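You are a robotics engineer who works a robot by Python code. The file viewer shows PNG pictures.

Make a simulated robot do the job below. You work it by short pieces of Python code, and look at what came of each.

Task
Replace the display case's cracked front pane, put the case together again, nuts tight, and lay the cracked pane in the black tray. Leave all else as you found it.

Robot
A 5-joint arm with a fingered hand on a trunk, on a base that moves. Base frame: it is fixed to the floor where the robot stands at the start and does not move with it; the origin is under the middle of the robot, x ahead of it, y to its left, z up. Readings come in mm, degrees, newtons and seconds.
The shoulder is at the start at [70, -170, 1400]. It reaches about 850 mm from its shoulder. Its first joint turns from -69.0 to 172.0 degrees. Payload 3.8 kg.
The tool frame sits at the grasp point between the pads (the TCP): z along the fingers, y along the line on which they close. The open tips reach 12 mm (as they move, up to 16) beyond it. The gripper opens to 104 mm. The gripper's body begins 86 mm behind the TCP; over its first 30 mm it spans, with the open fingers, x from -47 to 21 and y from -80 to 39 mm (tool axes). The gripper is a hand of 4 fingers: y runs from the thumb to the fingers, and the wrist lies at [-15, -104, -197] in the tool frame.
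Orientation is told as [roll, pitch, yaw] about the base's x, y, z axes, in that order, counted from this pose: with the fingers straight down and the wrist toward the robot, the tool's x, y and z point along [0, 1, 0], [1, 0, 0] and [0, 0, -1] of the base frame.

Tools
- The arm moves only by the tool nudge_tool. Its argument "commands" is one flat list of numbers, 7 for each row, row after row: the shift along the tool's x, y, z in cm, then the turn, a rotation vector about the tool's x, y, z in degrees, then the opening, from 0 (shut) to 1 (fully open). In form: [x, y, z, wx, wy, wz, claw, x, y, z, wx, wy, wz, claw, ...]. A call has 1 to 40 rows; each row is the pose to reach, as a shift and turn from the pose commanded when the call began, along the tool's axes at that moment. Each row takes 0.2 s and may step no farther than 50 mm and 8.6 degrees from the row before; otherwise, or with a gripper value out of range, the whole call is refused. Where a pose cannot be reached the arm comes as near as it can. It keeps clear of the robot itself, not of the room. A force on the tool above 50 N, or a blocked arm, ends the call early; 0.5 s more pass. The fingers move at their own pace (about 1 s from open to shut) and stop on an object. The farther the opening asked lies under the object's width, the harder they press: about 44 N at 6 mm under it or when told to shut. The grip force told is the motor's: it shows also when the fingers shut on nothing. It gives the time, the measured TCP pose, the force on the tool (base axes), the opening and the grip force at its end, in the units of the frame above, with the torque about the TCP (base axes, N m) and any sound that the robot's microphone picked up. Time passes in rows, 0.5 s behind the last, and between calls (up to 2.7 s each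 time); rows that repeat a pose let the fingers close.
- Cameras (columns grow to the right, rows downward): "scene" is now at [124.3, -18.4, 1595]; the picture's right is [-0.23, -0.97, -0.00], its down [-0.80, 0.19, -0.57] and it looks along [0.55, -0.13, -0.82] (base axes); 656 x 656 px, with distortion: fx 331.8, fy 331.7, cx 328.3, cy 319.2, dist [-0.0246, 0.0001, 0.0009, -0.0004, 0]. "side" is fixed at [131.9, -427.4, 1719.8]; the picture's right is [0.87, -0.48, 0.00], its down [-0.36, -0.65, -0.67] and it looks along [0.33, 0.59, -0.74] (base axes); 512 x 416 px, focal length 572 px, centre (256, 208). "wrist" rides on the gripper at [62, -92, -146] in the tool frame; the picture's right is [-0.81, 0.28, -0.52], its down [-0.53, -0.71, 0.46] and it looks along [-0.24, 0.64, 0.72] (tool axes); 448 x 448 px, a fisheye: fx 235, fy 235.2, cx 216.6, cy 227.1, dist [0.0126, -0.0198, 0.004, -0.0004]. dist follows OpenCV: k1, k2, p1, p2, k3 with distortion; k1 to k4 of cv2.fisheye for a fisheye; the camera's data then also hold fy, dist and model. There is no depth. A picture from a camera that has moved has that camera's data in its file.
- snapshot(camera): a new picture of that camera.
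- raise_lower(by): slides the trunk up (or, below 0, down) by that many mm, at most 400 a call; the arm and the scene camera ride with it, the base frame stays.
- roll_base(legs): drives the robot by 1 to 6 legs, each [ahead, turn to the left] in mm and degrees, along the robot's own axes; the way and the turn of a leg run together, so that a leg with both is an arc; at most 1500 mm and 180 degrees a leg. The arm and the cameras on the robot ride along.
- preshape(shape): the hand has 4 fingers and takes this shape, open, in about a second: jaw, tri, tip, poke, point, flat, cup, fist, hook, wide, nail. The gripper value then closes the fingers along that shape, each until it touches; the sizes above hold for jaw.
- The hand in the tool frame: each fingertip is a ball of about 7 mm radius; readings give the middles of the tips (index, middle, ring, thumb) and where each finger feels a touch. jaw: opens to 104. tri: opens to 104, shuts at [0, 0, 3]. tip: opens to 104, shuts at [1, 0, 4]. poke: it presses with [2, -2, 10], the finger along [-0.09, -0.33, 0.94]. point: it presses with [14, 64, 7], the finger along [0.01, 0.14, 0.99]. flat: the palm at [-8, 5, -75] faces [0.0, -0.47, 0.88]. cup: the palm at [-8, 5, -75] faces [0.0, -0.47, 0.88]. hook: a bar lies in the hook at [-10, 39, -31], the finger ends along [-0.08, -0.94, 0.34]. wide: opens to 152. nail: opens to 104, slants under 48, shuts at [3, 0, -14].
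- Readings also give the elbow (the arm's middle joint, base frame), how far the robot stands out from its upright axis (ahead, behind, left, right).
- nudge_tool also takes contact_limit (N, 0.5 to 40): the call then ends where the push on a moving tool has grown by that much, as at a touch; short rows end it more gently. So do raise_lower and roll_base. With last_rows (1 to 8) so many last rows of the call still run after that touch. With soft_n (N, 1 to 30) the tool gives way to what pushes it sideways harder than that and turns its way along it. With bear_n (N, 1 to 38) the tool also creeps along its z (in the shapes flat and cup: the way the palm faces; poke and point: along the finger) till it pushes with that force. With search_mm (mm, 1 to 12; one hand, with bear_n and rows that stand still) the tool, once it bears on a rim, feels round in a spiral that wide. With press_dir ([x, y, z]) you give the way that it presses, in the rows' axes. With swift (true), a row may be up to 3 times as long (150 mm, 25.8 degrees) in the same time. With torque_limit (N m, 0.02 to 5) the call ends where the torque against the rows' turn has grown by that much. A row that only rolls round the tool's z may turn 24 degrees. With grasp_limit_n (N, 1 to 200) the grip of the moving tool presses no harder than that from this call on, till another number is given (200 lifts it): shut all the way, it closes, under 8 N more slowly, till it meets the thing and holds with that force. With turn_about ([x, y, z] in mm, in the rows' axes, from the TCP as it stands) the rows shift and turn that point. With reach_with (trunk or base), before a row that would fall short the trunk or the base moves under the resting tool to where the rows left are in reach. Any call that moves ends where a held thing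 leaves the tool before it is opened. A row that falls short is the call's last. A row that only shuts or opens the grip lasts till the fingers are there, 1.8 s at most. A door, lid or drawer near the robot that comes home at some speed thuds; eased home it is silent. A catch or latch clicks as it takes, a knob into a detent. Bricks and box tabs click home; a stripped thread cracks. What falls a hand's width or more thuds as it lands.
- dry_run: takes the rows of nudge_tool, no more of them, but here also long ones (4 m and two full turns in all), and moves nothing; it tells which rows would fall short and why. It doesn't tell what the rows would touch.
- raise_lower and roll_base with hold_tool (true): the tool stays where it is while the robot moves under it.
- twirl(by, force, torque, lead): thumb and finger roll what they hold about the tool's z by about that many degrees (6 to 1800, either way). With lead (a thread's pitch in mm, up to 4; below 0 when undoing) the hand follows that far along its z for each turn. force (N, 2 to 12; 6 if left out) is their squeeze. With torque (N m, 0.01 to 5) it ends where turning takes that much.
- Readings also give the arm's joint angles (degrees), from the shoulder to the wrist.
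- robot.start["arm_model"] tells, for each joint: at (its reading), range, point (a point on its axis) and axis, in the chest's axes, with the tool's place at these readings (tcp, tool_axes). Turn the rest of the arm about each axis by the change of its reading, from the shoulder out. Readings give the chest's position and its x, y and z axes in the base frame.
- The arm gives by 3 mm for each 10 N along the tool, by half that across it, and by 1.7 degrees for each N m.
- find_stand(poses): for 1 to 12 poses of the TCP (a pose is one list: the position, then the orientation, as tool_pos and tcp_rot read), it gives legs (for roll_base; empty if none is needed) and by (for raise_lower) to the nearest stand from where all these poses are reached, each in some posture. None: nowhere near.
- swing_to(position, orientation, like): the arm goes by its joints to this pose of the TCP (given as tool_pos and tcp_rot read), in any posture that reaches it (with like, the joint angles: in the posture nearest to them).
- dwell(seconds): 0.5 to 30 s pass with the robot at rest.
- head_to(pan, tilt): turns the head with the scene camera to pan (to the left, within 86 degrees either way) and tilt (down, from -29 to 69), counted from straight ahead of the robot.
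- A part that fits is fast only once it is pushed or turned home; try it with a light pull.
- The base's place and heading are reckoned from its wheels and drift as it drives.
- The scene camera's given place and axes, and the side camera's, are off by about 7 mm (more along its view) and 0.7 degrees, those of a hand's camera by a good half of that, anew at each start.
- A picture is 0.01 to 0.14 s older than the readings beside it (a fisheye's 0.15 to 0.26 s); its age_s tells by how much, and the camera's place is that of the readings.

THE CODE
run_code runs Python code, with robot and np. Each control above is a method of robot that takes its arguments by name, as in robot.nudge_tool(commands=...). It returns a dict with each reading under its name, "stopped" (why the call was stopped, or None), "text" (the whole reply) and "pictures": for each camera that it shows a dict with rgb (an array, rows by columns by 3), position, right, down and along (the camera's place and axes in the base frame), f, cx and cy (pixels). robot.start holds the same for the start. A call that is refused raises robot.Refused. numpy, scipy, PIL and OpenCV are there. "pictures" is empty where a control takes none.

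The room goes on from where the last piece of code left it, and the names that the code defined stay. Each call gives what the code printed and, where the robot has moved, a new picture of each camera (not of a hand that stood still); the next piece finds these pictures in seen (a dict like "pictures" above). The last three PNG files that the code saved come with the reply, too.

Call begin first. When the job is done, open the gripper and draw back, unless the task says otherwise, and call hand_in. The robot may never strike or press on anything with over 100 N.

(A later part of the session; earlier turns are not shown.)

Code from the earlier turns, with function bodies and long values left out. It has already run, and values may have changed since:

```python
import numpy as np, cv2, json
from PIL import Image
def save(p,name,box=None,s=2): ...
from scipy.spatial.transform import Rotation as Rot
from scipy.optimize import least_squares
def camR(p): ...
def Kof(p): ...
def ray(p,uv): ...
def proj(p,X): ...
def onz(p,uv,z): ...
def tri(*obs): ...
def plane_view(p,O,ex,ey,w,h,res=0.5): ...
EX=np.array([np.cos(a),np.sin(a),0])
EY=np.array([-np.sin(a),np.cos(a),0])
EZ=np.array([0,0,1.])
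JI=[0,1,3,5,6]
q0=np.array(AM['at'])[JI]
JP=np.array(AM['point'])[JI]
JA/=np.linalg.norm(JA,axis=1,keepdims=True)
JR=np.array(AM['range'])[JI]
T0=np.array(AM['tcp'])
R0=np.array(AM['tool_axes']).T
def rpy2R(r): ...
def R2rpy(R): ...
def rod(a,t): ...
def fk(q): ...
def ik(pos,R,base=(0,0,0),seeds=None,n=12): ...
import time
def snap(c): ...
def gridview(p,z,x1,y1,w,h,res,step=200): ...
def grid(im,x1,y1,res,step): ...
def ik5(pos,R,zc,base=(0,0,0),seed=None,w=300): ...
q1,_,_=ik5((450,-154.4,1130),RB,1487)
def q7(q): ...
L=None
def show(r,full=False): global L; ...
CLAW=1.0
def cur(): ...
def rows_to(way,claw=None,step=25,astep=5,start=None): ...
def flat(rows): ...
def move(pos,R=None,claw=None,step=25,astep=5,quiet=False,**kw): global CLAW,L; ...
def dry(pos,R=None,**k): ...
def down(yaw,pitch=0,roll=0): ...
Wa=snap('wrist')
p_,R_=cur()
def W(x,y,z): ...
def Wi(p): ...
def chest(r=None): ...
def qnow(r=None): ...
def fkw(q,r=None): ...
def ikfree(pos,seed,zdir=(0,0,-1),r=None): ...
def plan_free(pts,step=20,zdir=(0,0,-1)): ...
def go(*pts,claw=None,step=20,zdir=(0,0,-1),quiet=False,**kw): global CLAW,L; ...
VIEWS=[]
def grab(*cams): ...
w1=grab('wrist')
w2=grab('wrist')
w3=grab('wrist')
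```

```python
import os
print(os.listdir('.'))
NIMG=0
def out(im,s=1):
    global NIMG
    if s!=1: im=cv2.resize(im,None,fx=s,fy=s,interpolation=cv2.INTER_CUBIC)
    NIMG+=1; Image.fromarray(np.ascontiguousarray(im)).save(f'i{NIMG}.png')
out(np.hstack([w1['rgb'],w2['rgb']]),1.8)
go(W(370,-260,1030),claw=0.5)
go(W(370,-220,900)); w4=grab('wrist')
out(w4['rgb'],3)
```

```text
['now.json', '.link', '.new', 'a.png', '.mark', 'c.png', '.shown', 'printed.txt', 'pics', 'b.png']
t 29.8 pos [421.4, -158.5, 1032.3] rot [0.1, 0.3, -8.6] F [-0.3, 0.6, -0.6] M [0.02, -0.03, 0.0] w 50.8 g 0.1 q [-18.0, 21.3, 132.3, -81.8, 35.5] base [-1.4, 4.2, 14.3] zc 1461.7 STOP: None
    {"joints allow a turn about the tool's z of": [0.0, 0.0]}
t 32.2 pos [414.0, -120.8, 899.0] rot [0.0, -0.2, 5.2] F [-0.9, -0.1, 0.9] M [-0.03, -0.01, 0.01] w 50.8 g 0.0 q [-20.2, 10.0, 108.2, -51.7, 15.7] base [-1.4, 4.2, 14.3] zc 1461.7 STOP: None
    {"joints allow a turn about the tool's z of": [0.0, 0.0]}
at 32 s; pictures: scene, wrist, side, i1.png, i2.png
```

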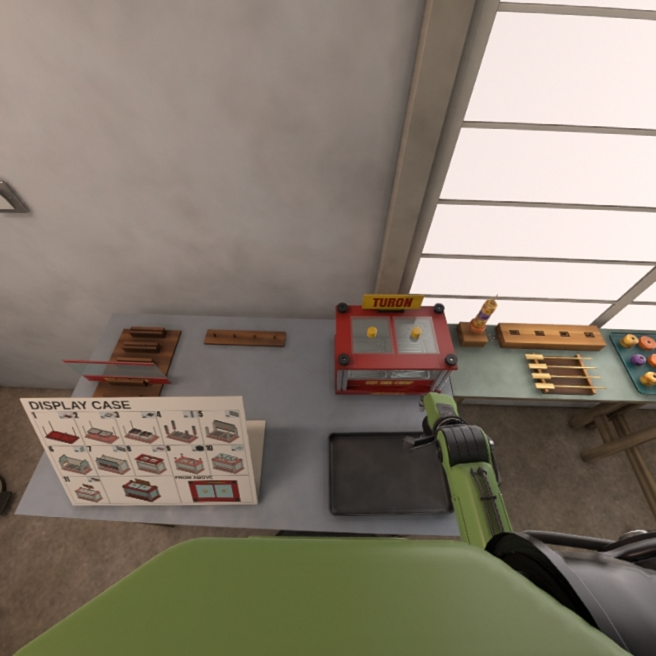

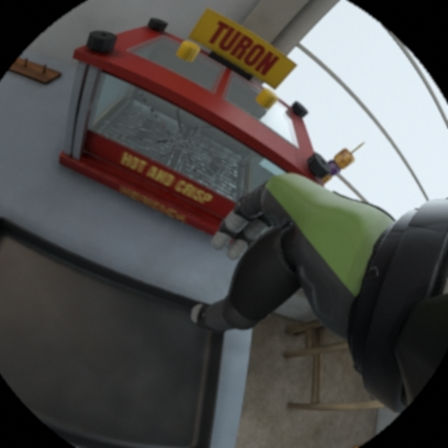

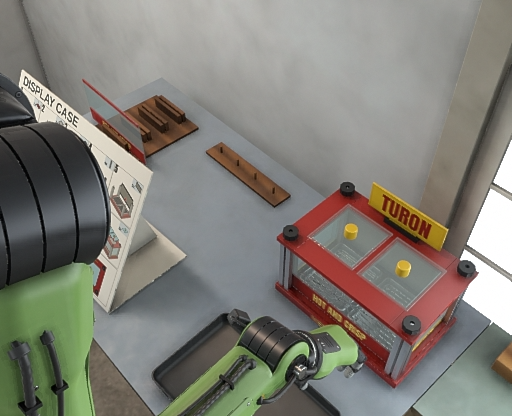

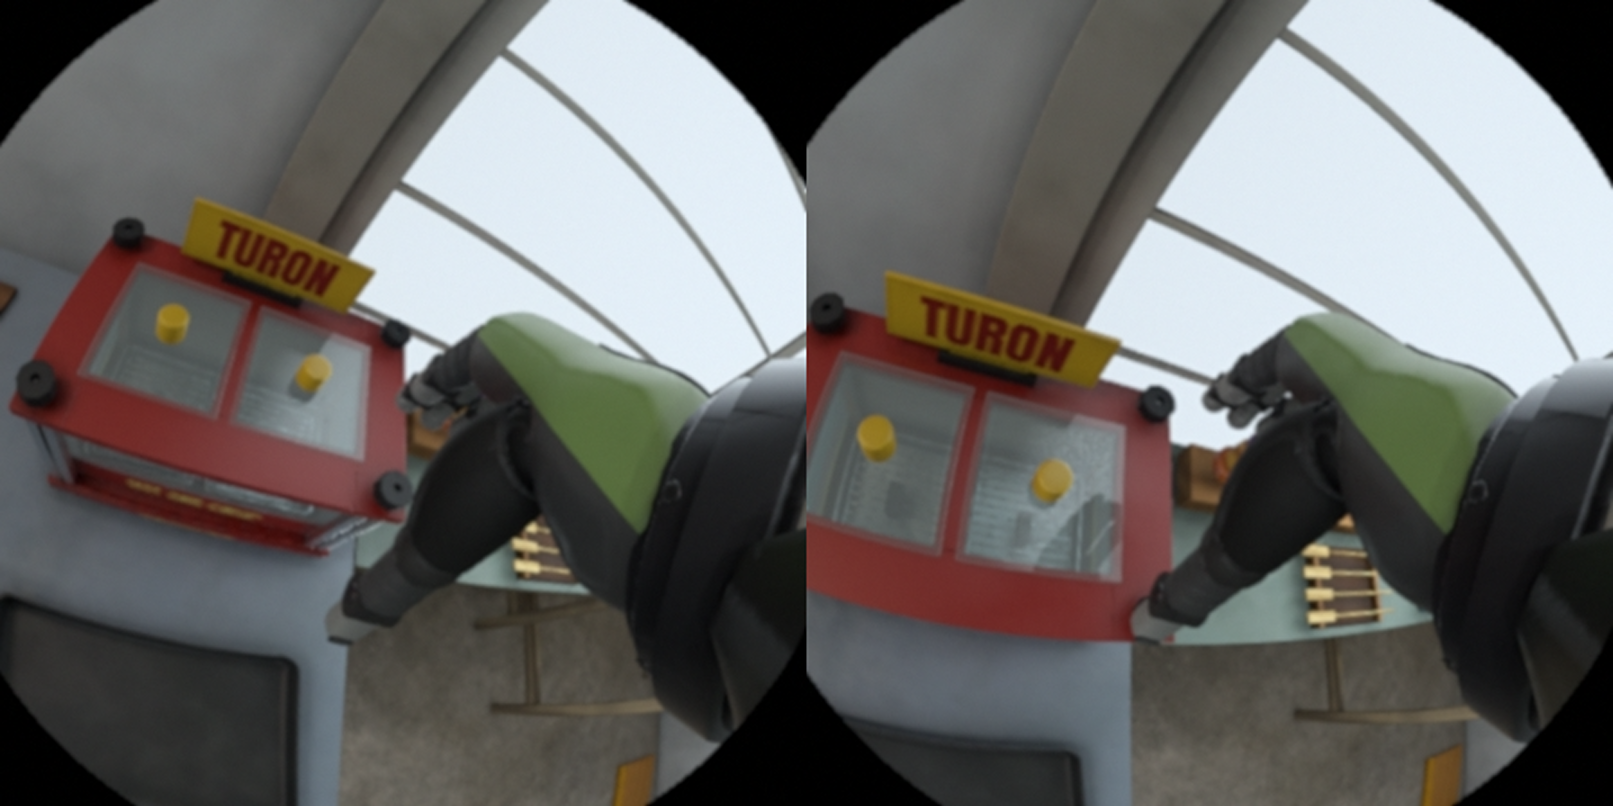

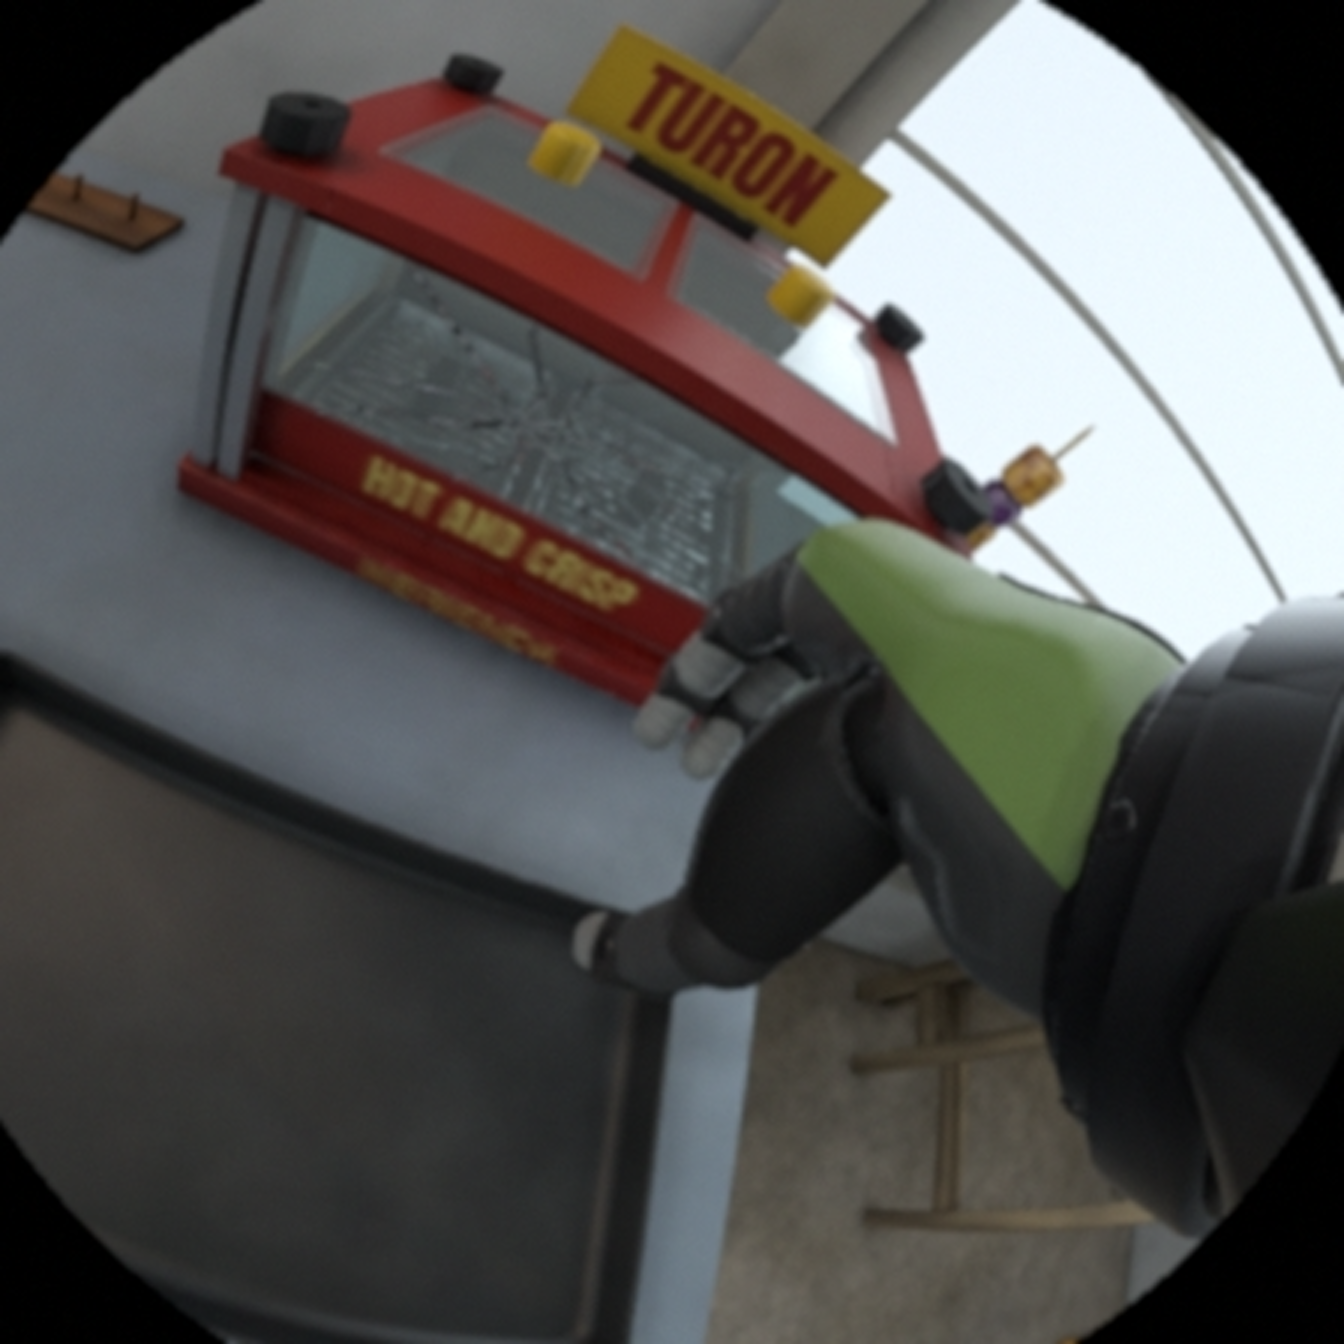

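```python
def zd(pitch,lat=0):
    v=np.sin(np.radians(pitch))*EX-np.cos(np.radians(pitch))*EZ+np.tan(np.radians(lat))*EY; return v/np.linalg.norm(v)
go(W(370,-220,1050),quiet=True)
ws=[]
for P_,z_ in [((480,-160,1040),zd(0)),((520,-160,1060),zd(-15)),((470,-160,1040),zd(25)),((560,-90,1070),zd(0)),((480,-50,1030),zd(0)),((560,-200,1070),zd(0,-20)),((600,-290,1080),zd(0)),((500,-250,1030),zd(0,15))]:
    go(W(*P_),zdir=z_); ws.append(grab('wrist'))
out(np.vstack([np.hstack([w['rgb'] for w in ws[:4]]),np.hstack([w['rgb'] for w in ws[4:]])]))
```

```text
t 36.3 pos [506.1, -36.7, 1039.9] rot [0.0, 0.1, 13.0] F [0.1, -0.6, 0.4] M [0.0, 0.0, -0.01] w 50.8 g 0.1 q [2.6, 1.0, 116.9, -82.6, 1.7] base [-1.4, 4.2, 14.3] zc 1461.0 STOP: None
    {"joints allow a turn about the tool's z of": [0.0, 0.0]}
t 37.9 pos [542.9, -25.7, 1059.8] rot [-0.3, 14.9, 13.0] F [0.3, 0.6, 0.0] M [-0.01, 0.0, 0.0] w 50.8 g 0.0 q [19.9, 0.7, 102.2, -100.1, 1.2] base [-1.4, 4.2, 14.3] zc 1461.7 STOP: None
    {"joints allow a turn about the tool's z of": [0.0, 0.0]}
t 39.9 pos [496.1, -35.7, 1041.0] rot [0.0, -25.2, 14.1] F [0.2, 0.1, -0.5] M [0.01, -0.02, -0.05] w 50.7 g 0.1 q [-15.0, 1.0, 121.0, -44.0, 1.1] base [-1.4, 4.2, 14.3] zc 1461.7 STOP: None
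    {"joints allow a turn about the tool's z of": [0.0, 0.0]}
t 41.6 pos [564.3, 50.4, 1069.3] rot [-0.1, 0.3, 26.8] F [0.7, 0.1, 0.6] M [0.0, -0.01, 0.02] w 50.7 g 0.0 q [17.8, -7.8, 102.7, -84.6, -12.5] base [-1.4, 4.2, 14.3] zc 1460.5 STOP: None
    {"joints allow a turn about the tool's z of": [0.0, 0.0]}
t 42.4 pos [537.3, 56.1, 1057.7] rot [0.1, 0.2, 29.6] F [0.2, -0.6, -0.8] M [0.0, 0.05, 0.0] w 50.7 g 0.1 q [13.5, -9.7, 105.9, -83.9, -16.0] base [-1.4, 4.2, 14.3] zc 1460.6 STOP: None
    {'out of reach, approached as far as the arm can': "row 2 (row 2: the arm would meet the robot's body; short by 10.0 mm and 1.0 degrees)", "joints allow a turn about the tool's z of": [0.0, 0.0]}
t 44.3 pos [593.7, -54.4, 1070.7] rot [-18.3, 7.7, 36.5] F [0.1, -0.6, 0.5] M [0.02, 0.01, 0.02] w 50.7 g 0.0 q [19.9, 2.7, 101.6, -87.9, -29.6] base [-1.4, 4.2, 14.3] zc 1460.6 STOP: None
    {"joints allow a turn about the tool's z of": [0.0, 0.0]}
t 46.7 pos [652.4, -130.8, 1078.8] rot [0.2, 0.0, -10.2] F [0.3, -0.1, 0.4] M [0.0, -0.05, -0.01] w 50.7 g 0.0 q [24.2, 14.7, 92.8, -83.0, 22.7] base [-1.4, 4.2, 14.3] zc 1460.6 STOP: None
    {"joints allow a turn about the tool's z of": [0.0, 0.0]}
t 48.3 pos [544.1, -118.8, 1030.9] rot [10.0, 11.0, -32.7] F [0.6, -0.4, 0.9] M [-0.03, 0.0, -0.03] w 50.7 g 0.2 q [9.0, 13.7, 107.6, -92.7, 52.1] base [-1.4, 4.2, 14.3] zc 1461.5 STOP: None
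    {"joints allow a turn about the tool's z of": [0.0, 0.0]}
at 48 s; pictures: scene, wrist, side, i3.png
```

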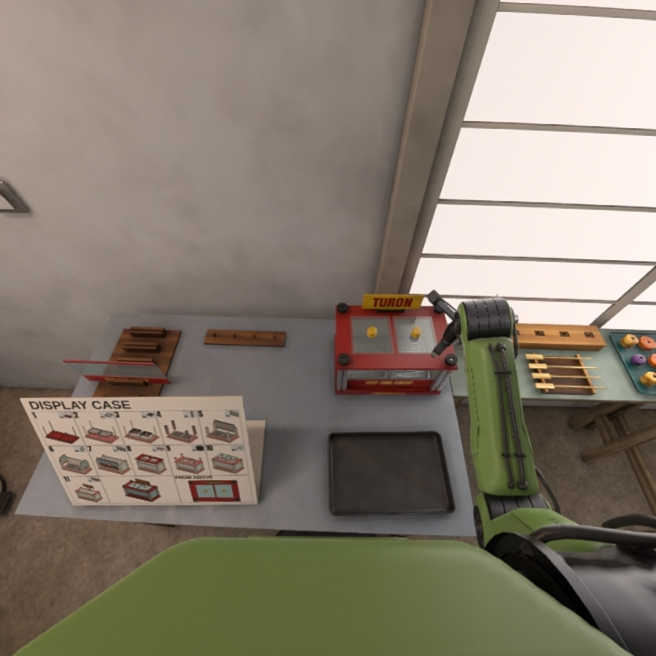

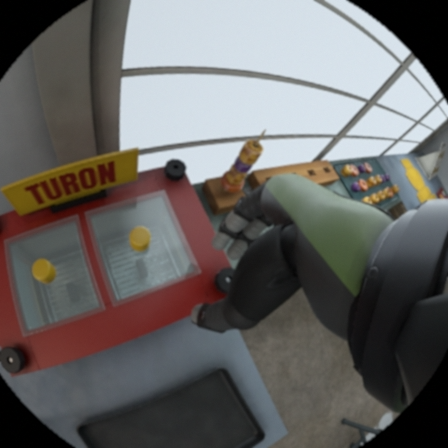

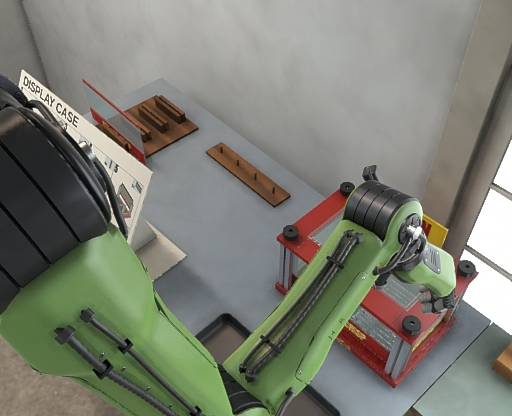

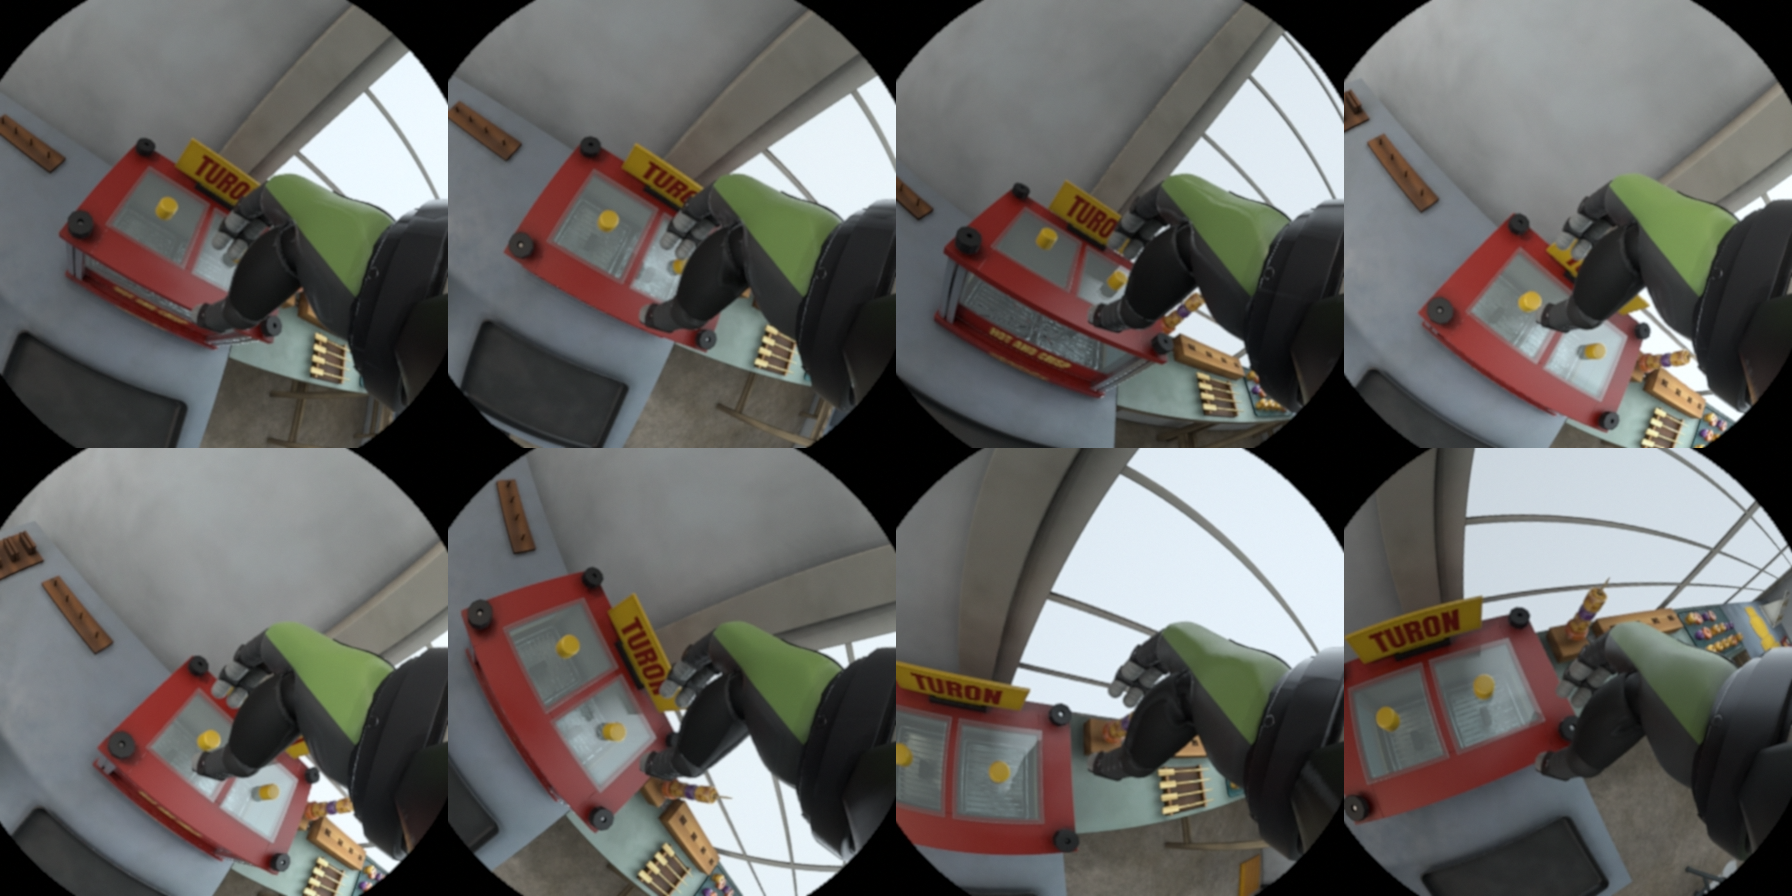

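```python
from scipy.ndimage import map_coordinates, gaussian_filter
np.set_printoptions(precision=2,suppress=True)
for v in VIEWS:
    if v['cam']=='wrist':
        Rt=rpy2R(v['L']['tcp_rot']); print(Rt.T@(v['position']-v['L']['tool_pos']),Rot.from_matrix(Rt.T@camR(v)).as_rotvec(degrees=True))
CAL={'wrist':np.zeros(6),'scene':np.zeros(6),'side':np.zeros(6)}
def adj(p,d):
    R=camR(p); q=dict(p); q['position']=p['position']+R@d[:3]; R2=R@Rot.from_rotvec(d[3:],degrees=True).as_matrix()
    q['right'],q['down'],q['along']=R2.T; return q
def cal(p): return adj(p,CAL[p['cam']])
def chan(p,name):
    ch=p.setdefault('ch',{})
    if name not in ch:
        f=p['rgb'].astype(float); r,g,b=f[...,0],f[...,1],f[...,2]
        ch[name]=gaussian_filter({'red':r-(g+b)/2,'yel':(r+g)/2-b,'dark':-r,'lum':(r+g+b)/3,'nlum':-(r+g+b)/3,'brown':r-b,'ngreen':-g,'yel2':g-b}[name],0.5)
    return ch[name]
# element kinds: ('seg',A,B,inside_point,channel) ; ('cyl',centre_bottom,r,h,channel)
def el_pts(el,p,n=None):
    if el[0]=='seg':
        A,B,I=map(np.array,el[1:4]); n=n or (el[5] if len(el)>5 else 14)
        t=np.linspace(0,1,n)[:,None]; X=A+(B-A)*t
        uv=proj(p,X); tg=proj(p,X+(B-A)/np.linalg.norm(B-A)*0.5)-uv; tg/=np.linalg.norm(tg,axis=1,keepdims=True)
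        nr=np.c_[tg[:,1],-tg[:,0]]
        e=(B-A)/np.linalg.norm(B-A); di=I-A; di=di-e*(di@e); di/=np.linalg.norm(di)
        s=np.sign(np.sum((proj(p,X+di)-uv)*nr,1))[:,None]; return uv,-nr*s
    if el[0]=='cyl':
        c,r,h=el[1:4]; t=np.linspace(0,2*np.pi,72,endpoint=False); ring=np.c_[r*np.cos(t),r*np.sin(t),0*t]
        U=proj(p,np.r_[c+ring,c+ring+[0,0,h]])
        a=np.linspace(0,2*np.pi,20,endpoint=False); nr=np.c_[np.cos(a),np.sin(a)]
        return U[np.argmax(U@nr.T,0)],nr
def measure(p,el,rng,thr=4,mask=None):
    uv,nr=el_pts(el,p); s=np.arange(-rng-1,rng+1.01,0.25)
    im=chan(p,el[4]); H,Wd=im.shape
    tg=np.c_[-nr[:,1],nr[:,0]]
    prof=0
    for o in ((-1,0,1) if el[0]=='seg' else (0,)):
        Q=uv[:,None]+nr[:,None]*s[None,:,None]+o*tg[:,None]
        prof=prof+map_coordinates(im,[Q[...,1],Q[...,0]],order=3,mode='nearest',prefilter=False)
    prof=prof/(3 if el[0]=='seg' else 1)
    g=prof[:,:-4]-prof[:,4:]; sg=s[2:-2]; res=[]
    for i in range(len(uv)):
        if not(4<uv[i,0]<Wd-5 and 4<uv[i,1]<H-5): continue
        if mask is not None and mask[int(uv[i,1]),int(uv[i,0])]: continue
        k=np.argmax(g[i])
        if k==0 or k==len(sg)-1 or g[i,k]<thr: continue
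        d=(g[i,k-1]-g[i,k+1])/(2*(g[i,k-1]-2*g[i,k]+g[i,k+1])-1e-9)
        res.append((i,*(uv[i]+nr[i]*(sg[k]+0.25*d))))
    return np.array(res).reshape(-1,3)
HM=np.zeros((448,448),np.uint8)
cv2.fillPoly(HM,[np.array([(448,190),(400,205),(300,168),(265,172),(205,222),(208,255),(222,270),(220,295),(186,300),(176,360),(200,365),(260,335),(300,300),(330,335),(360,400),(400,448),(448,448)])],1)
yy,xx=np.mgrid[:448,:448]; HM[np.hypot(xx-216.6,yy-227.1)>245]=1
def draw(p,els,s=3,box=None,meas=None):
    im=p['rgb']; x0=y0=0
    if box is not None:
        x0,y0,x1,y1=[int(b) for b in box]; x0=max(x0,0);y0=max(y0,0); im=im[y0:y1,x0:x1]
    im=cv2.resize(im,None,fx=s,fy=s,interpolation=cv2.INTER_CUBIC)
    for el in els:
        if el[0]=='pt': U=proj(p,np.array(el[1]).reshape(-1,3))
        else: U=el_pts(el,p,30)[0]
        for u in U:
            if np.abs(u).max()<5000: cv2.circle(im,tuple(np.round(((u-[x0,y0]+0.5)*s-0.5)*4).astype(int).tolist()),4,(0,255,255),-1,cv2.LINE_AA,2)
    return im
G=dict(cx=585.4,cy=-14.5,yaw=14.4,a=89,b=139,zt=962,tt=9,a2=89,b2=139,zb=811,nx=73,ny=124,rn=15,hn=16,kx=0,ky=54,kyc=0,rk=10,hk=22,sx=73,sw=72,syc=0,zs1=1032,zs0=975)
def CF(G):
    a=np.radians(G['yaw']); c,s=np.cos(a),np.sin(a)
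    return lambda x,y,z: np.array([G['cx']+c*x-s*y,G['cy']+s*x+c*y,z])
def case_els(G,p,parts='tnksb'):
    C=CF(G); a,b,zt,tt=G['a'],G['b'],G['zt'],G['tt']; E=[]
    an=np.radians(G['yaw']); d=p['position']-C(0,0,0); px,py=d[0]*np.cos(an)+d[1]*np.sin(an),-d[0]*np.sin(an)+d[1]*np.cos(an)
    fl=p.setdefault('flags',(px<-a,py>b,py<-b))
    if 't' in parts:
        z=zt-tt if fl[0] else zt; E.append(('seg',C(-a,-100,z),C(-a,100,z),C(0,0,zt),'red'))
        z=zt-tt if fl[1] else zt; E.append(('seg',C(-55,b,z),C(55,b,z),C(0,0,zt),'red'))
        z=zt-tt if fl[2] else zt; E.append(('seg',C(-55,-b,z),C(55,-b,z),C(0,0,zt),'red'))
        for sg in (-1,1): E.append(('seg',C(a,sg*92,zt),C(a,sg*104,zt),C(0,0,zt),'red',3))
    if 'n' in parts:
        for sx in (-1,1):
            for sy in (-1,1): E.append(('cyl',C(sx*G['nx'],sy*G['ny'],zt),G['rn'],G['hn'],'dark'))
    if 'k' in parts:
        for sy in (-1,1): E.append(('cyl',C(G['kx'],G['kyc']+sy*G['ky'],zt),G['rk'],G['hk'],'yel'))
    if 's' in parts:
        sx,y0,y1=G['sx'],G['syc']-G['sw'],G['syc']+G['sw']; I=C(sx,0,1000)
        E.append(('seg',C(sx+2,y0+5,G['zs1']),C(sx+2,y1-5,G['zs1']),I,'yel2'))
        E.append(('seg',C(sx-2,y0+5,G['zs0']),C(sx-2,y1-5,G['zs0']),I,'yel2'))
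        for y in (y0,y1): E.append(('seg',C(sx,y,G['zs0']+6),C(sx,y,G['zs1']-6),I,'yel2',6))
    return E
ims=[draw(cal(v),case_els(G,v),1) for v in VIEWS if v['cam']=='wrist']
out(np.vstack([np.hstack(ims[:4]),np.hstack(ims[4:8]),np.hstack(ims[8:12])]))
```

```text
[  60.67  -91.92 -144.25] [-33.42  48.15 142.56]
[  62.82  -90.77 -145.68] [-33.27  48.26 142.45]
[  61.39  -92.45 -146.28] [-33.23  48.26 142.37]
[  64.04  -93.28 -146.25] [-33.27  48.29 142.48]
[  62.92  -92.87 -147.43] [-33.27  48.15 142.51]
[  62.    -91.44 -145.74] [-33.45  48.55 142.4 ]
[  61.36  -91.26 -145.64] [-33.13  48.2  142.54]
[  60.    -92.33 -146.89] [-33.27  48.07 142.57]
[  62.78  -92.73 -146.93] [-33.25  48.23 142.42]
[  61.99  -91.37 -145.67] [-33.51  48.16 142.36]
[  63.76  -91.83 -146.5 ] [-33.42  48.23 142.36]
[  62.91  -90.28 -147.18] [-33.47  48.18 142.54]
[  63.43  -90.34 -146.32] [-33.42  48.24 142.56]
at 48 s; pictures: i4.png
```

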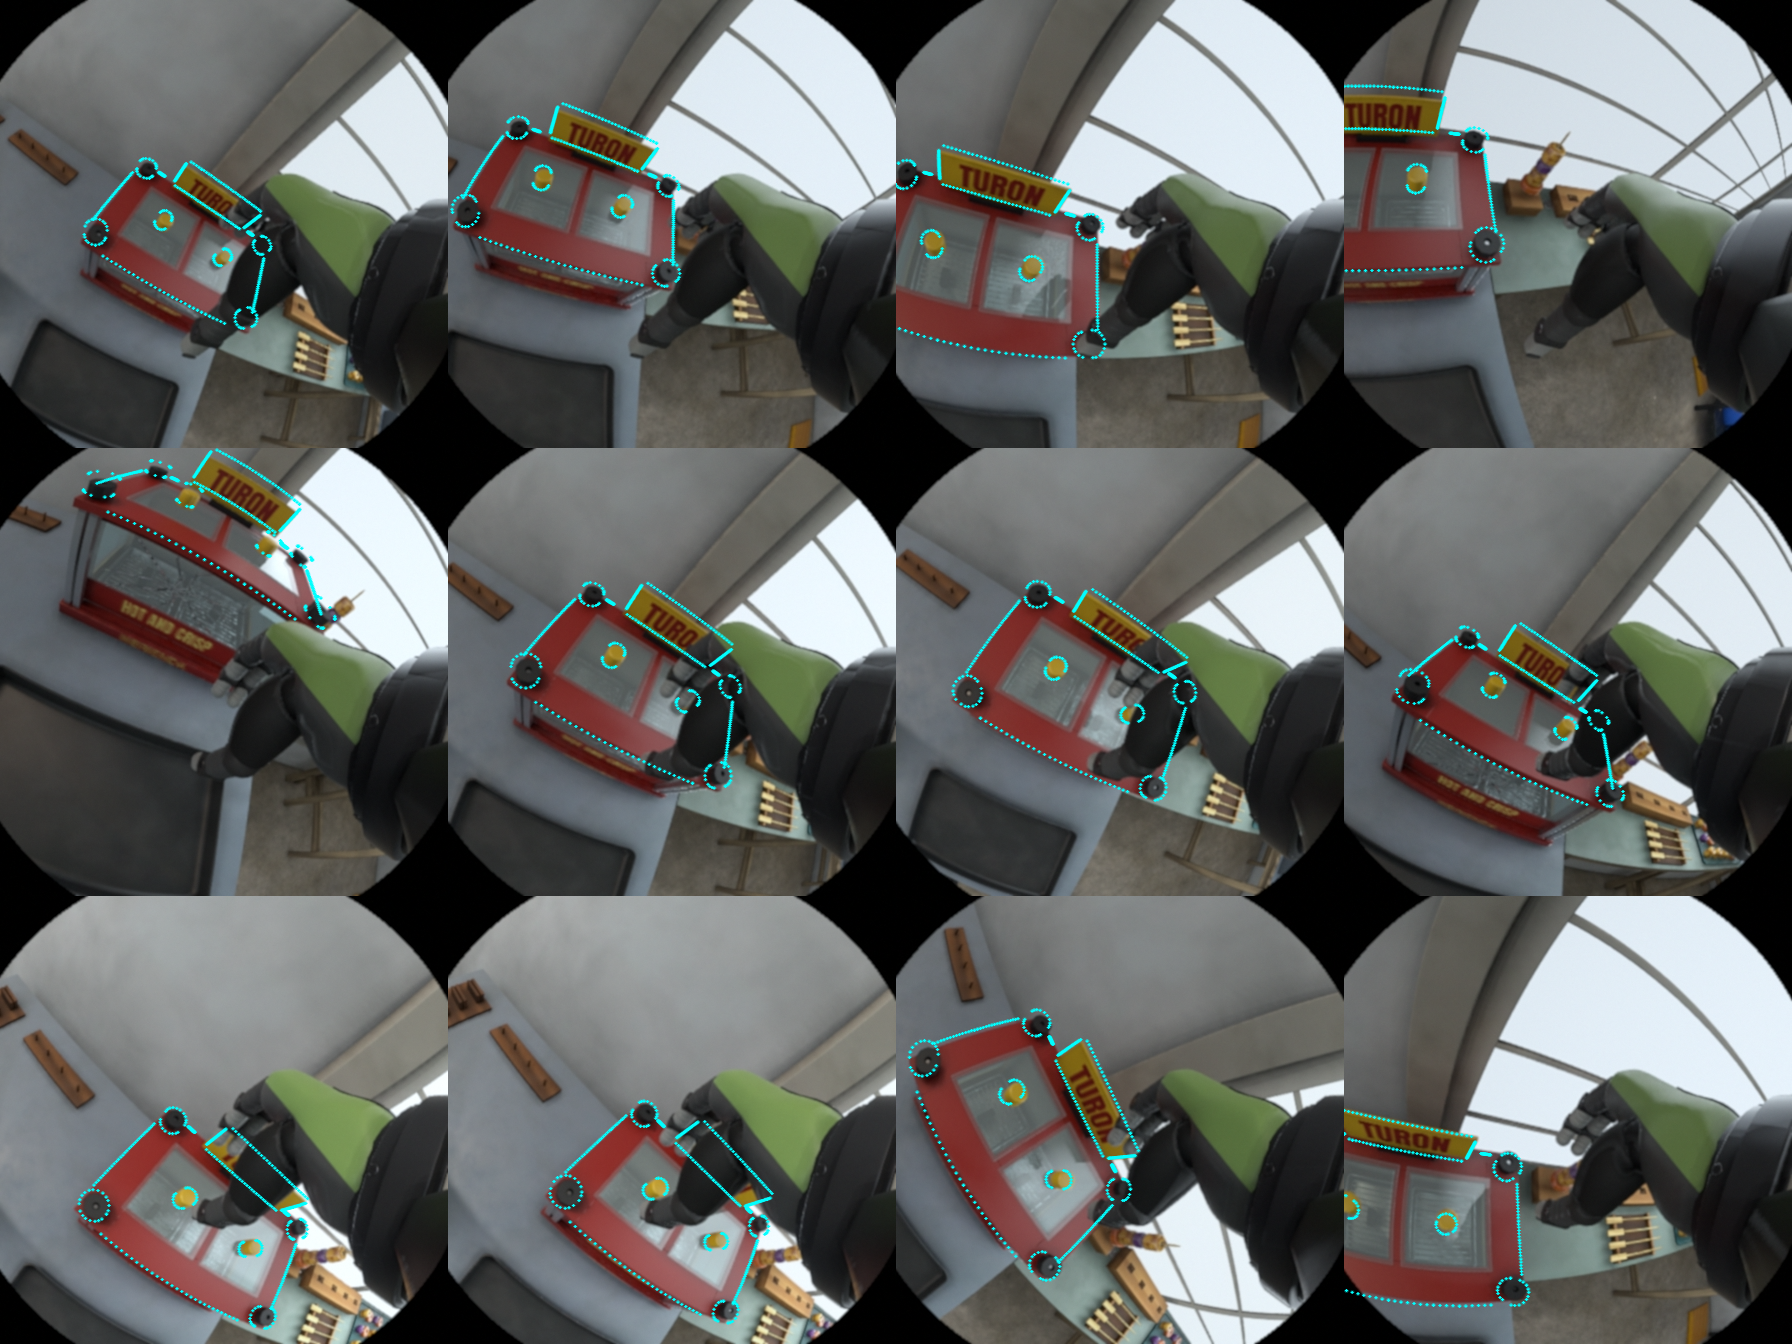

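```python
def bundle(views,G,free,elsfn,rngs=(6,4,3,2,2),calfree=(),vs=(0.8,0.12),gprior=None,verbose=True,maskfn=None):
    G=dict(G); free=list(free); calfree=list(calfree); ng=len(free); nc=6*len(calfree); nv=len(views)
    C={k:CAL[k].copy() for k in CAL}; D=np.zeros((nv,6)); G0=dict(G)
    def cam(v,c,d): return adj(adj(v,c),d)
    for rg in rngs:
        M=[]
        for i,v in enumerate(views):
            v.setdefault('ch',{}); v.setdefault('memo',{})
            p=cam(v,C[v['cam']],D[i]); els=elsfn(G,p)
            if 'flags' in p: v['flags']=p['flags']
            mk=maskfn(v) if maskfn else (v.get('mask',HM if v['cam']=='wrist' else None))
            M.append([measure(p,el,rg,mask=mk) for el in els])
        def res(i,G,c,d):
            p=cam(views[i],c,d); o=[np.zeros(0)]
            for el,m in zip(elsfn(G,p),M[i]):
                if len(m)==0: continue
                uv,nr=el_pts(el,p); k=m[:,0].astype(int); o.append(np.sum((uv[k]-m[:,1:])*nr[k],1))
            return np.concatenate(o)
        for it in range(2):
            N=ng+nc+6*nv; H=np.zeros((N,N)); g=np.zeros(N); allr=[]
            for i,v in enumerate(views):
                c=C[v['cam']]; r=res(i,G,c,D[i]); allr.append(r)
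                if len(r)==0: continue
                J=np.zeros((len(r),N))
                for j,k in enumerate(free):
                    G2=dict(G); G2[k]+=0.02; J[:,j]=(res(i,G2,c,D[i])-r)/0.02
                for j in range(6):
                    d=D[i].copy(); d[j]+=0.02; J[:,ng+nc+6*i+j]=(res(i,G,c,d)-r)/0.02
                    if v['cam'] in calfree: J[:,ng+6*calfree.index(v['cam'])+j]=J[:,ng+nc+6*i+j]
                sc=max(0.5,rg/4); w=1/(1+(r/sc)**2)/0.8**2
                H+=J.T@(J*w[:,None]); g+=J.T@(w*r)
            pr=np.r_[[(gprior or {}).get(k,30) for k in free],np.tile([5,5,5,.6,.6,.6],len(calfree)),np.tile([vs[0]]*3+[vs[1]]*3,nv)]
            x=np.r_[[G[k]-G0[k] for k in free],np.concatenate([C[k] for k in calfree]+[np.zeros(0)]),D.ravel()]
            H+=np.diag(1/pr**2); g+=x/pr**2; dx=-np.linalg.solve(H,g)
            for j,k in enumerate(free): G[k]+=dx[j]
            for j,k in enumerate(calfree): C[k]=C[k]+dx[ng+6*j:ng+6*j+6]
            D+=dx[ng+nc:].reshape(nv,6)
    sd=np.sqrt(np.diag(np.linalg.inv(H)))
    if verbose:
        print({k:f'{G[k]:.2f}±{sd[j]:.2f}' for j,k in enumerate(free)})
        for j,k in enumerate(calfree): print(k,C[k],sd[ng+6*j:ng+6*j+6])
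        print('n,med',[(len(r),round(float(np.median(np.abs(r))),2) if len(r) else 0) for r in allr])
    return G,C,D,[cam(v,C[v['cam']],D[i]) for i,v in enumerate(views)]
WV=[v for v in VIEWS if v['cam']=='wrist']
fr='cx cy yaw a b zt tt nx ny rn hn kx ky kyc rk hk sx sw syc zs1 zs0'.split()
t0=time.time()
G1,C1,D1,cams=bundle(WV,G,fr,case_els,calfree=['wrist'],rngs=(7,5,3,2,2))
print(time.time()-t0); print(D1)
out(np.vstack([np.hstack([draw(cams[i],case_els(G1,cams[i]),2) for i in (1,4)]),np.hstack([draw(cams[i],case_els(G1,cams[i]),2) for i in (7,10)])]))
```

```text
{'cx': '590.68±0.98', 'cy': '-12.36±0.94', 'yaw': '14.94±0.17', 'a': '90.47±0.33', 'b': '140.03±0.42', 'zt': '966.15±1.53', 'tt': '14.97±0.36', 'nx': '75.02±0.24', 'ny': '124.74±0.37', 'rn': '12.90±0.09', 'hn': '12.46±0.27', 'kx': '-0.06±0.16', 'ky': '54.38±0.18', 'kyc': '-0.06±0.11', 'rk': '10.31±0.09', 'hk': '16.81±0.35', 'sx': '74.10±0.38', 'sw': '73.98±0.27', 'syc': '0.43±0.16', 'zs1': '1027.03±1.53', 'zs0': '973.56±1.58'}
wrist [ 2.43 -1.32 -5.17  0.87 -0.17  0.29] [1.03 0.9  1.36 0.11 0.11 0.13]
n,med [(110, 0.17), (182, 0.16), (139, 0.22), (111, 0.25), (187, 0.35), (116, 0.14), (115, 0.16), (129, 0.18), (150, 0.29), (147, 0.3), (161, 0.2), (127, 0.25), (134, 0.26)]
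35.05826163291931
[[-0.22 -0.42 -0.63  0.08 -0.02 -0.02]
 [ 0.36  0.03 -0.89 -0.01 -0.01  0.06]
 [-0.59  0.05  0.2  -0.03 -0.03  0.06]
 [ 0.85  0.04 -0.21 -0.03  0.04  0.16]
 [ 0.05 -0.5   1.02 -0.09 -0.02  0.  ]
 [-0.29  0.11  0.32 -0.05 -0.01 -0.01]
 [ 0.57 -0.06  0.16 -0.    0.1  -0.  ]
 [-0.1  -0.1  -0.48  0.05 -0.    0.  ]
 [ 0.24  0.38  1.16  0.    0.06 -0.05]
 [-0.4  -0.01 -0.57 -0.03  0.02  0.02]
 [ 0.17  0.11  0.07  0.01  0.01  0.04]
 [-0.28  0.96 -0.28  0.05 -0.08 -0.23]
 [-0.3  -0.62 -0.    0.09 -0.06 -0.02]]
at 48 s; pictures: i5.png
```

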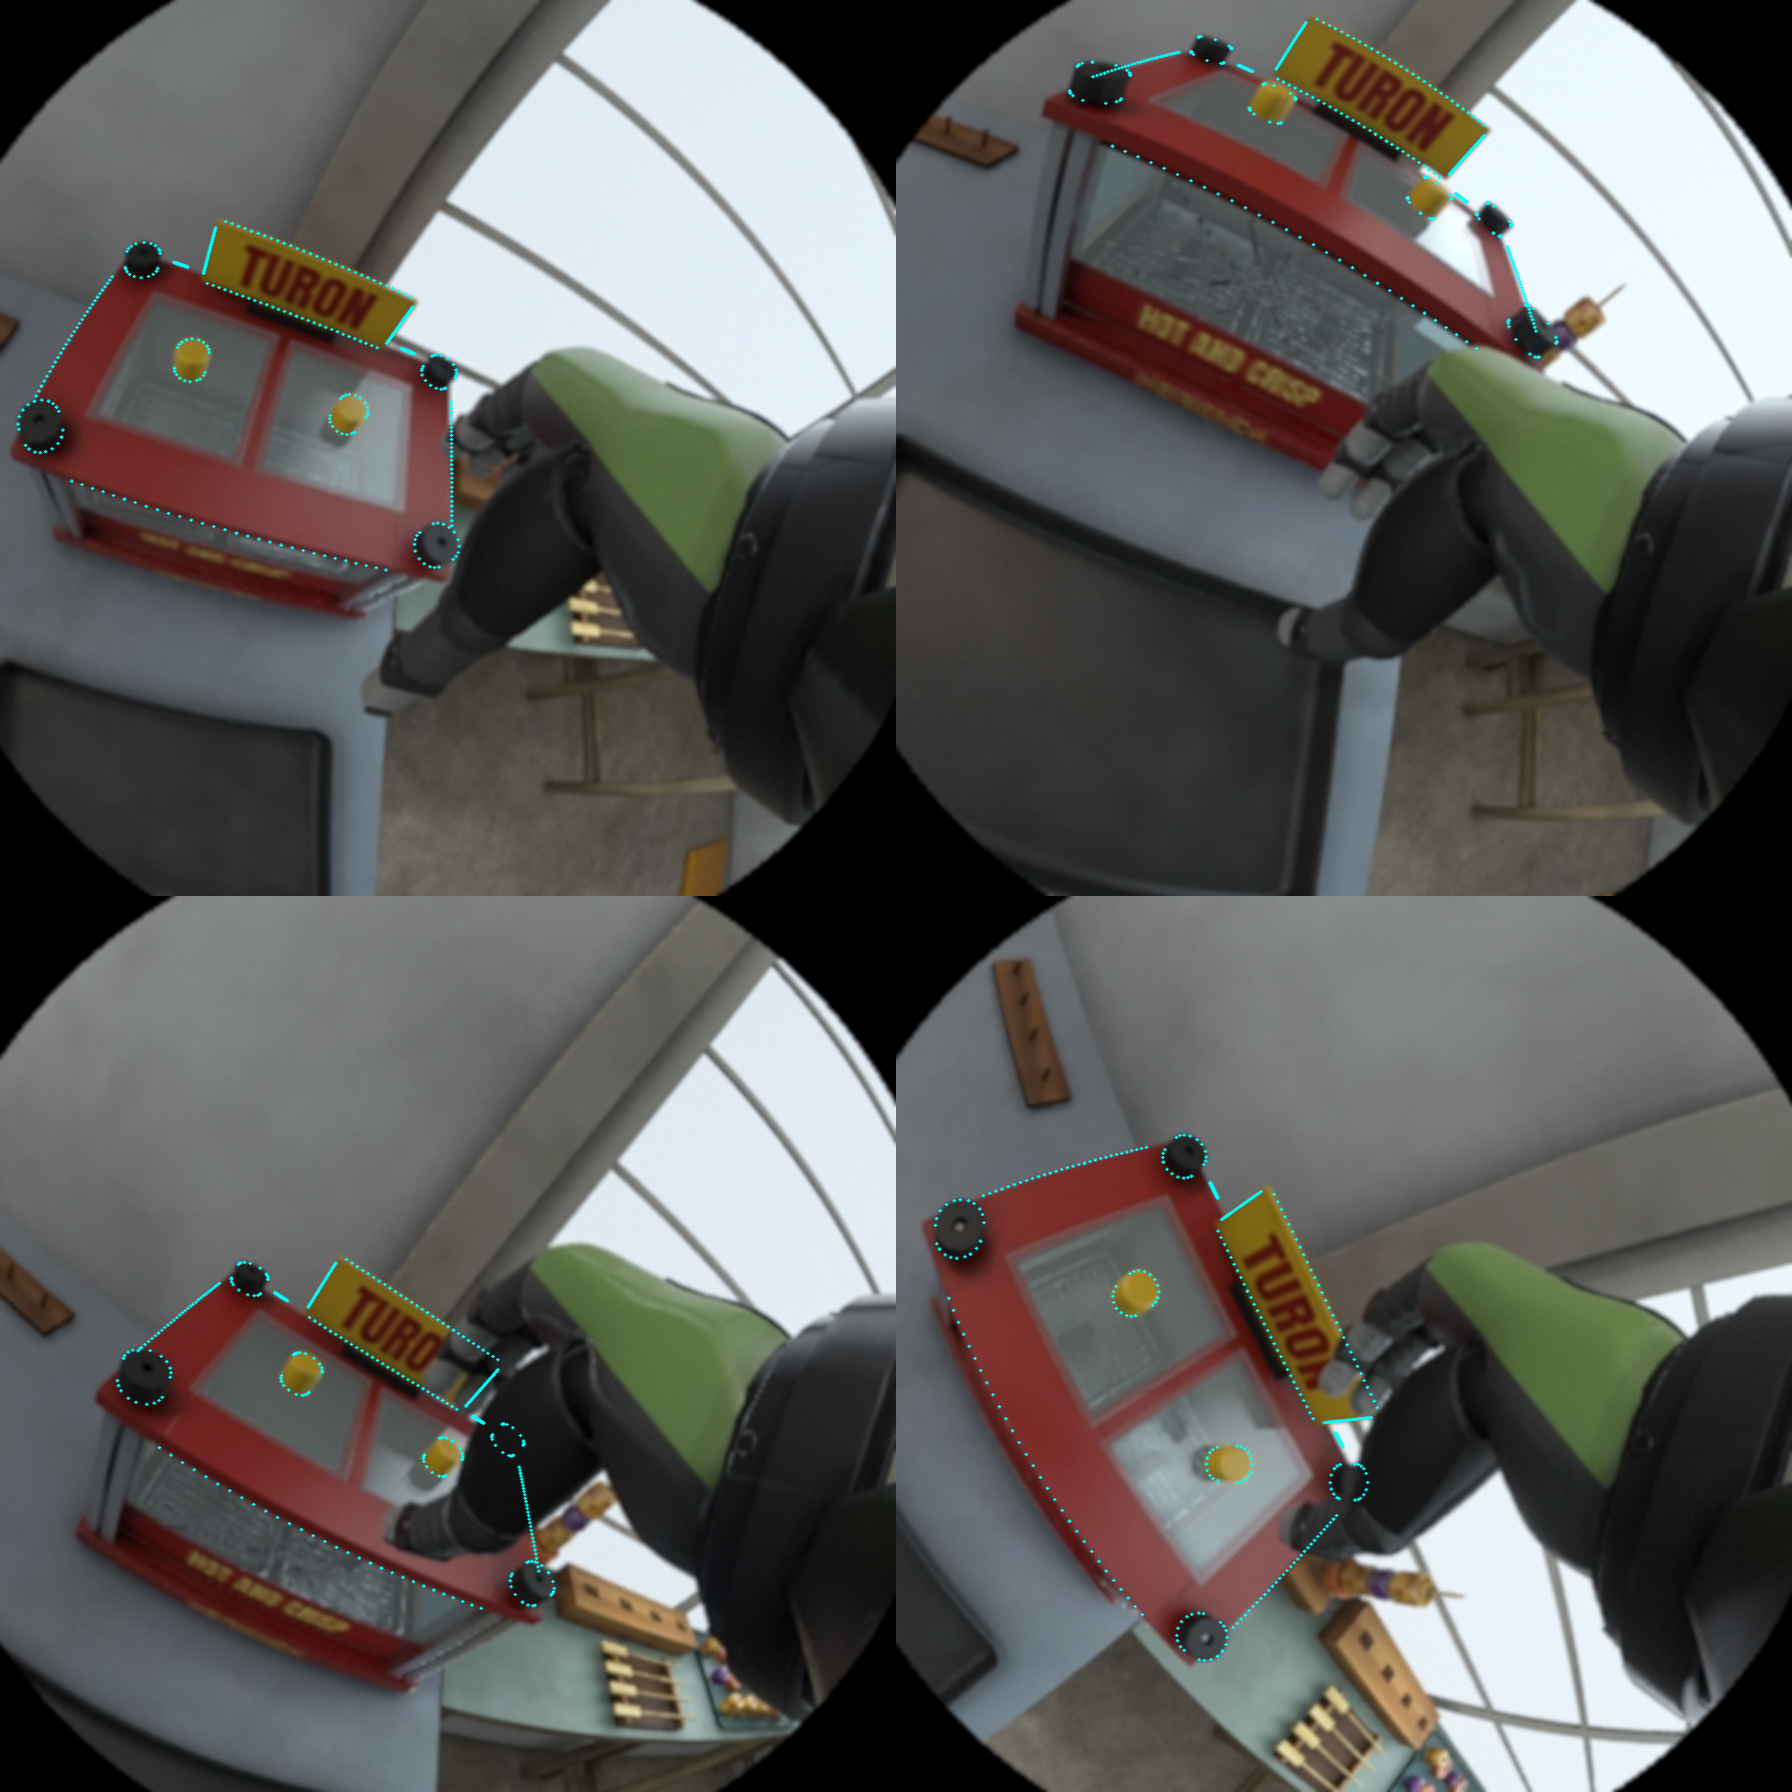

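```python
CAL['wrist']=C1['wrist']; G=G1
WR=np.array(R0.T@(JP[3]-T0)); DAX=R0.T@JA[4]; print(WR,DAX)
def family(yaw,R=None):
    # all arm postures with this tool orientation in the chest frame: returns q, tcp
    R=down(yaw) if R is None else R
    d=R@DAX; res=[]
    u=np.cross(d,[0,0,1.]); u/=np.linalg.norm(u); v=np.cross(d,u)
    for a in np.radians(np.arange(0,360,0.5)):
        n=np.cos(a)*u+np.sin(a)*v
        for sg in (1,-1):
            j2=sg*np.degrees(np.arccos(-n[1])) 
            if not JR[1,0]<j2<JR[1,1] or abs(j2)<1e-3: continue
            s=np.sin(np.radians(j2))
            j1=np.degrees(np.arctan2(n[0]/s,-n[2]/s))
            if not JR[0,0]<j1<JR[0,1]: continue
            res.append((j1,j2,n))
    return res
# check conventions
def axes(q):
    R=np.eye(3);o=[]
    for i in range(5):
        o.append(R@JA[i]); R=R@rod(JA[i],np.radians(q[i]-q0[i]))
    return np.array(o)
print(axes(np.zeros(5))); print(axes([30,20,0,0,0]))
for yaw in (45,60,75,90,105):
    for x in (350,450,550,600,650):
        row=[]
        for y in (-400,-300,-200,-100,0,100):
            s=ik((x,y,960),down(yaw),seeds=[[60,40,80,-60,-60,1250],[90,60,80,-30,-90,1100]])
            if s: row.append((y,np.round(s[0]).astype(int).tolist()))
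        print(yaw,x,row)
```

```text
[ -14.95 -104.5  -197.2 ] [-0.   0.6  0.8]
[[ 0. -1.  0.]
 [-1. -0. -0.]
 [ 0. -1.  0.]
 [ 0. -1.  0.]
 [ 0. -0. -1.]]
[[ 0.   -1.    0.  ]
 [-0.87 -0.   -0.5 ]
 [-0.17 -0.94  0.3 ]
 [-0.17 -0.94  0.3 ]
 [ 0.47 -0.34 -0.81]]
45 350 [(-400, [-57, 100, 100, 16, 62, 1391])]
45 450 []
45 550 []
45 600 []
45 650 []
60 350 []
60 450 []
60 550 []
60 600 []
60 650 []
75 350 []
75 450 []
75 550 []
75 600 []
75 650 []
90 350 []
90 450 []
90 550 []
90 600 []
90 650 []
105 350 []
105 450 []
105 550 []
105 600 []
105 650 []
at 48 s; pictures: none, as the robot has not moved
```

```python
def family(R,da=1.0,de=4):
    d=R@DAX; res=[]
    u=np.cross(d,[0,0,1.]); u/=np.linalg.norm(u); v=np.cross(d,u)
    for a in np.radians(np.arange(0.25,360,da)):
        n=np.cos(a)*u+np.sin(a)*v
        for sg in (1,-1):
            j2=sg*np.degrees(np.arccos(-n[1])) 
            if not -9<j2<JR[1,1] or abs(j2)<1e-3: continue
            s=np.sin(np.radians(j2))
            j1=np.degrees(np.arctan2(-n[0]/s,n[2]/s))
            if not JR[0,0]<j1<JR[0,1]: continue
            A=axes([j1,j2,0,0,0]); d0=A[4]
            tot=np.degrees(np.arctan2(np.cross(d0,d)@A[2],d0@d))
            _,Rr,_=fk([j1,j2,tot,0,0]); j7=np.degrees(Rot.from_matrix(R@Rr.T).as_rotvec()@d)
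            if abs(j7)>172: continue
            for j4 in np.arange(4,144,de):
                j6=tot-j4
                if abs(j6)>115: continue
                q=[j1,j2,j4,j6,j7]; p_,R_,pts=fk(q); res.append(np.r_[q,p_,pts[2]])
    return np.array(res)
ims=[]
FAM={}
for yaw in (-90,-60,30,60,75,90):
    F=family(down(yaw),da=2); FAM[yaw]=F
    im=np.full((450,600,3),255,np.uint8)
    for f in F[np.argsort(-F[:,7])]:
        zc=960-f[7]
        if zc>1487 or zc<1050: continue
        c=cv2.applyColorMap(np.uint8([[(zc-1050)/437*255]]),cv2.COLORMAP_JET)[0,0][::-1].tolist()
        cv2.circle(im,(int((300-f[6])/2),int((800-f[5])/2)),3,c,-1)
    grid(im,800,300,2,200); im[(im==[255,255,0]).all(-1)]=0; cv2.putText(im,f'yaw {yaw}',(480,440),0,0.7,(0,0,0),2); ims.append(im)
out(np.vstack([np.hstack(ims[:3]),np.hstack(ims[3:])]))
F=FAM[90]; F=F[(960-F[:,7]<1487)&(960-F[:,7]>1050)]; print(F[np.argsort(-F[:,5])[:200:12]].round())
```

```text
[[ -39.  136.   64.   86.   64.  488. -407.  -97.  247. -406.  170.]
 [ -37.  137.   76.   75.   66.  484. -364. -121.  242. -402.  180.]
 [ -46.  132.   52.   93.   58.  480. -461. -116.  256. -420.  137.]
 [ -49.  131.   68.   75.   56.  475. -420. -201.  257. -424.  126.]
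 [ -34.  138.   88.   65.   68.  470. -320. -141.  236. -398.  191.]
 [ -51.  130.   44.   98.   54.  466. -496. -125.  258. -429.  116.]
 [ -51.  130.   40.  102.   54.  462. -505. -108.  258. -429.  116.]
 [ -53.  129.   40.  101.   52.  457. -513. -128.  257. -434.  106.]
 [ -53.  129.   76.   65.   52.  453. -405. -267.  257. -434.  106.]
 [ -42.  135.   96.   52.   62.  449. -306. -229.  251. -410.  159.]
 [ -37.  137.  100.   51.   66.  446. -284. -199.  242. -402.  180.]
 [ -58.  125.   52.   85.   46.  440. -506. -235.  251. -448.   77.]
 [ -58.  125.   44.   93.   46.  437. -527. -202.  251. -448.   77.]
 [ -23.  141.  104.   58.   76.  432. -254. -105.  199. -384.  231.]
 [ -46.  132.  100.   45.   58.  428. -300. -275.  256. -420.  137.]
 [ -55.  128.   88.   51.   50.  424. -365. -317.  256. -438.   96.]
 [ -20.  141.  108.   56.   78.  419. -240.  -96.  188. -381.  239.]]
at 48 s; pictures: i6.png
```

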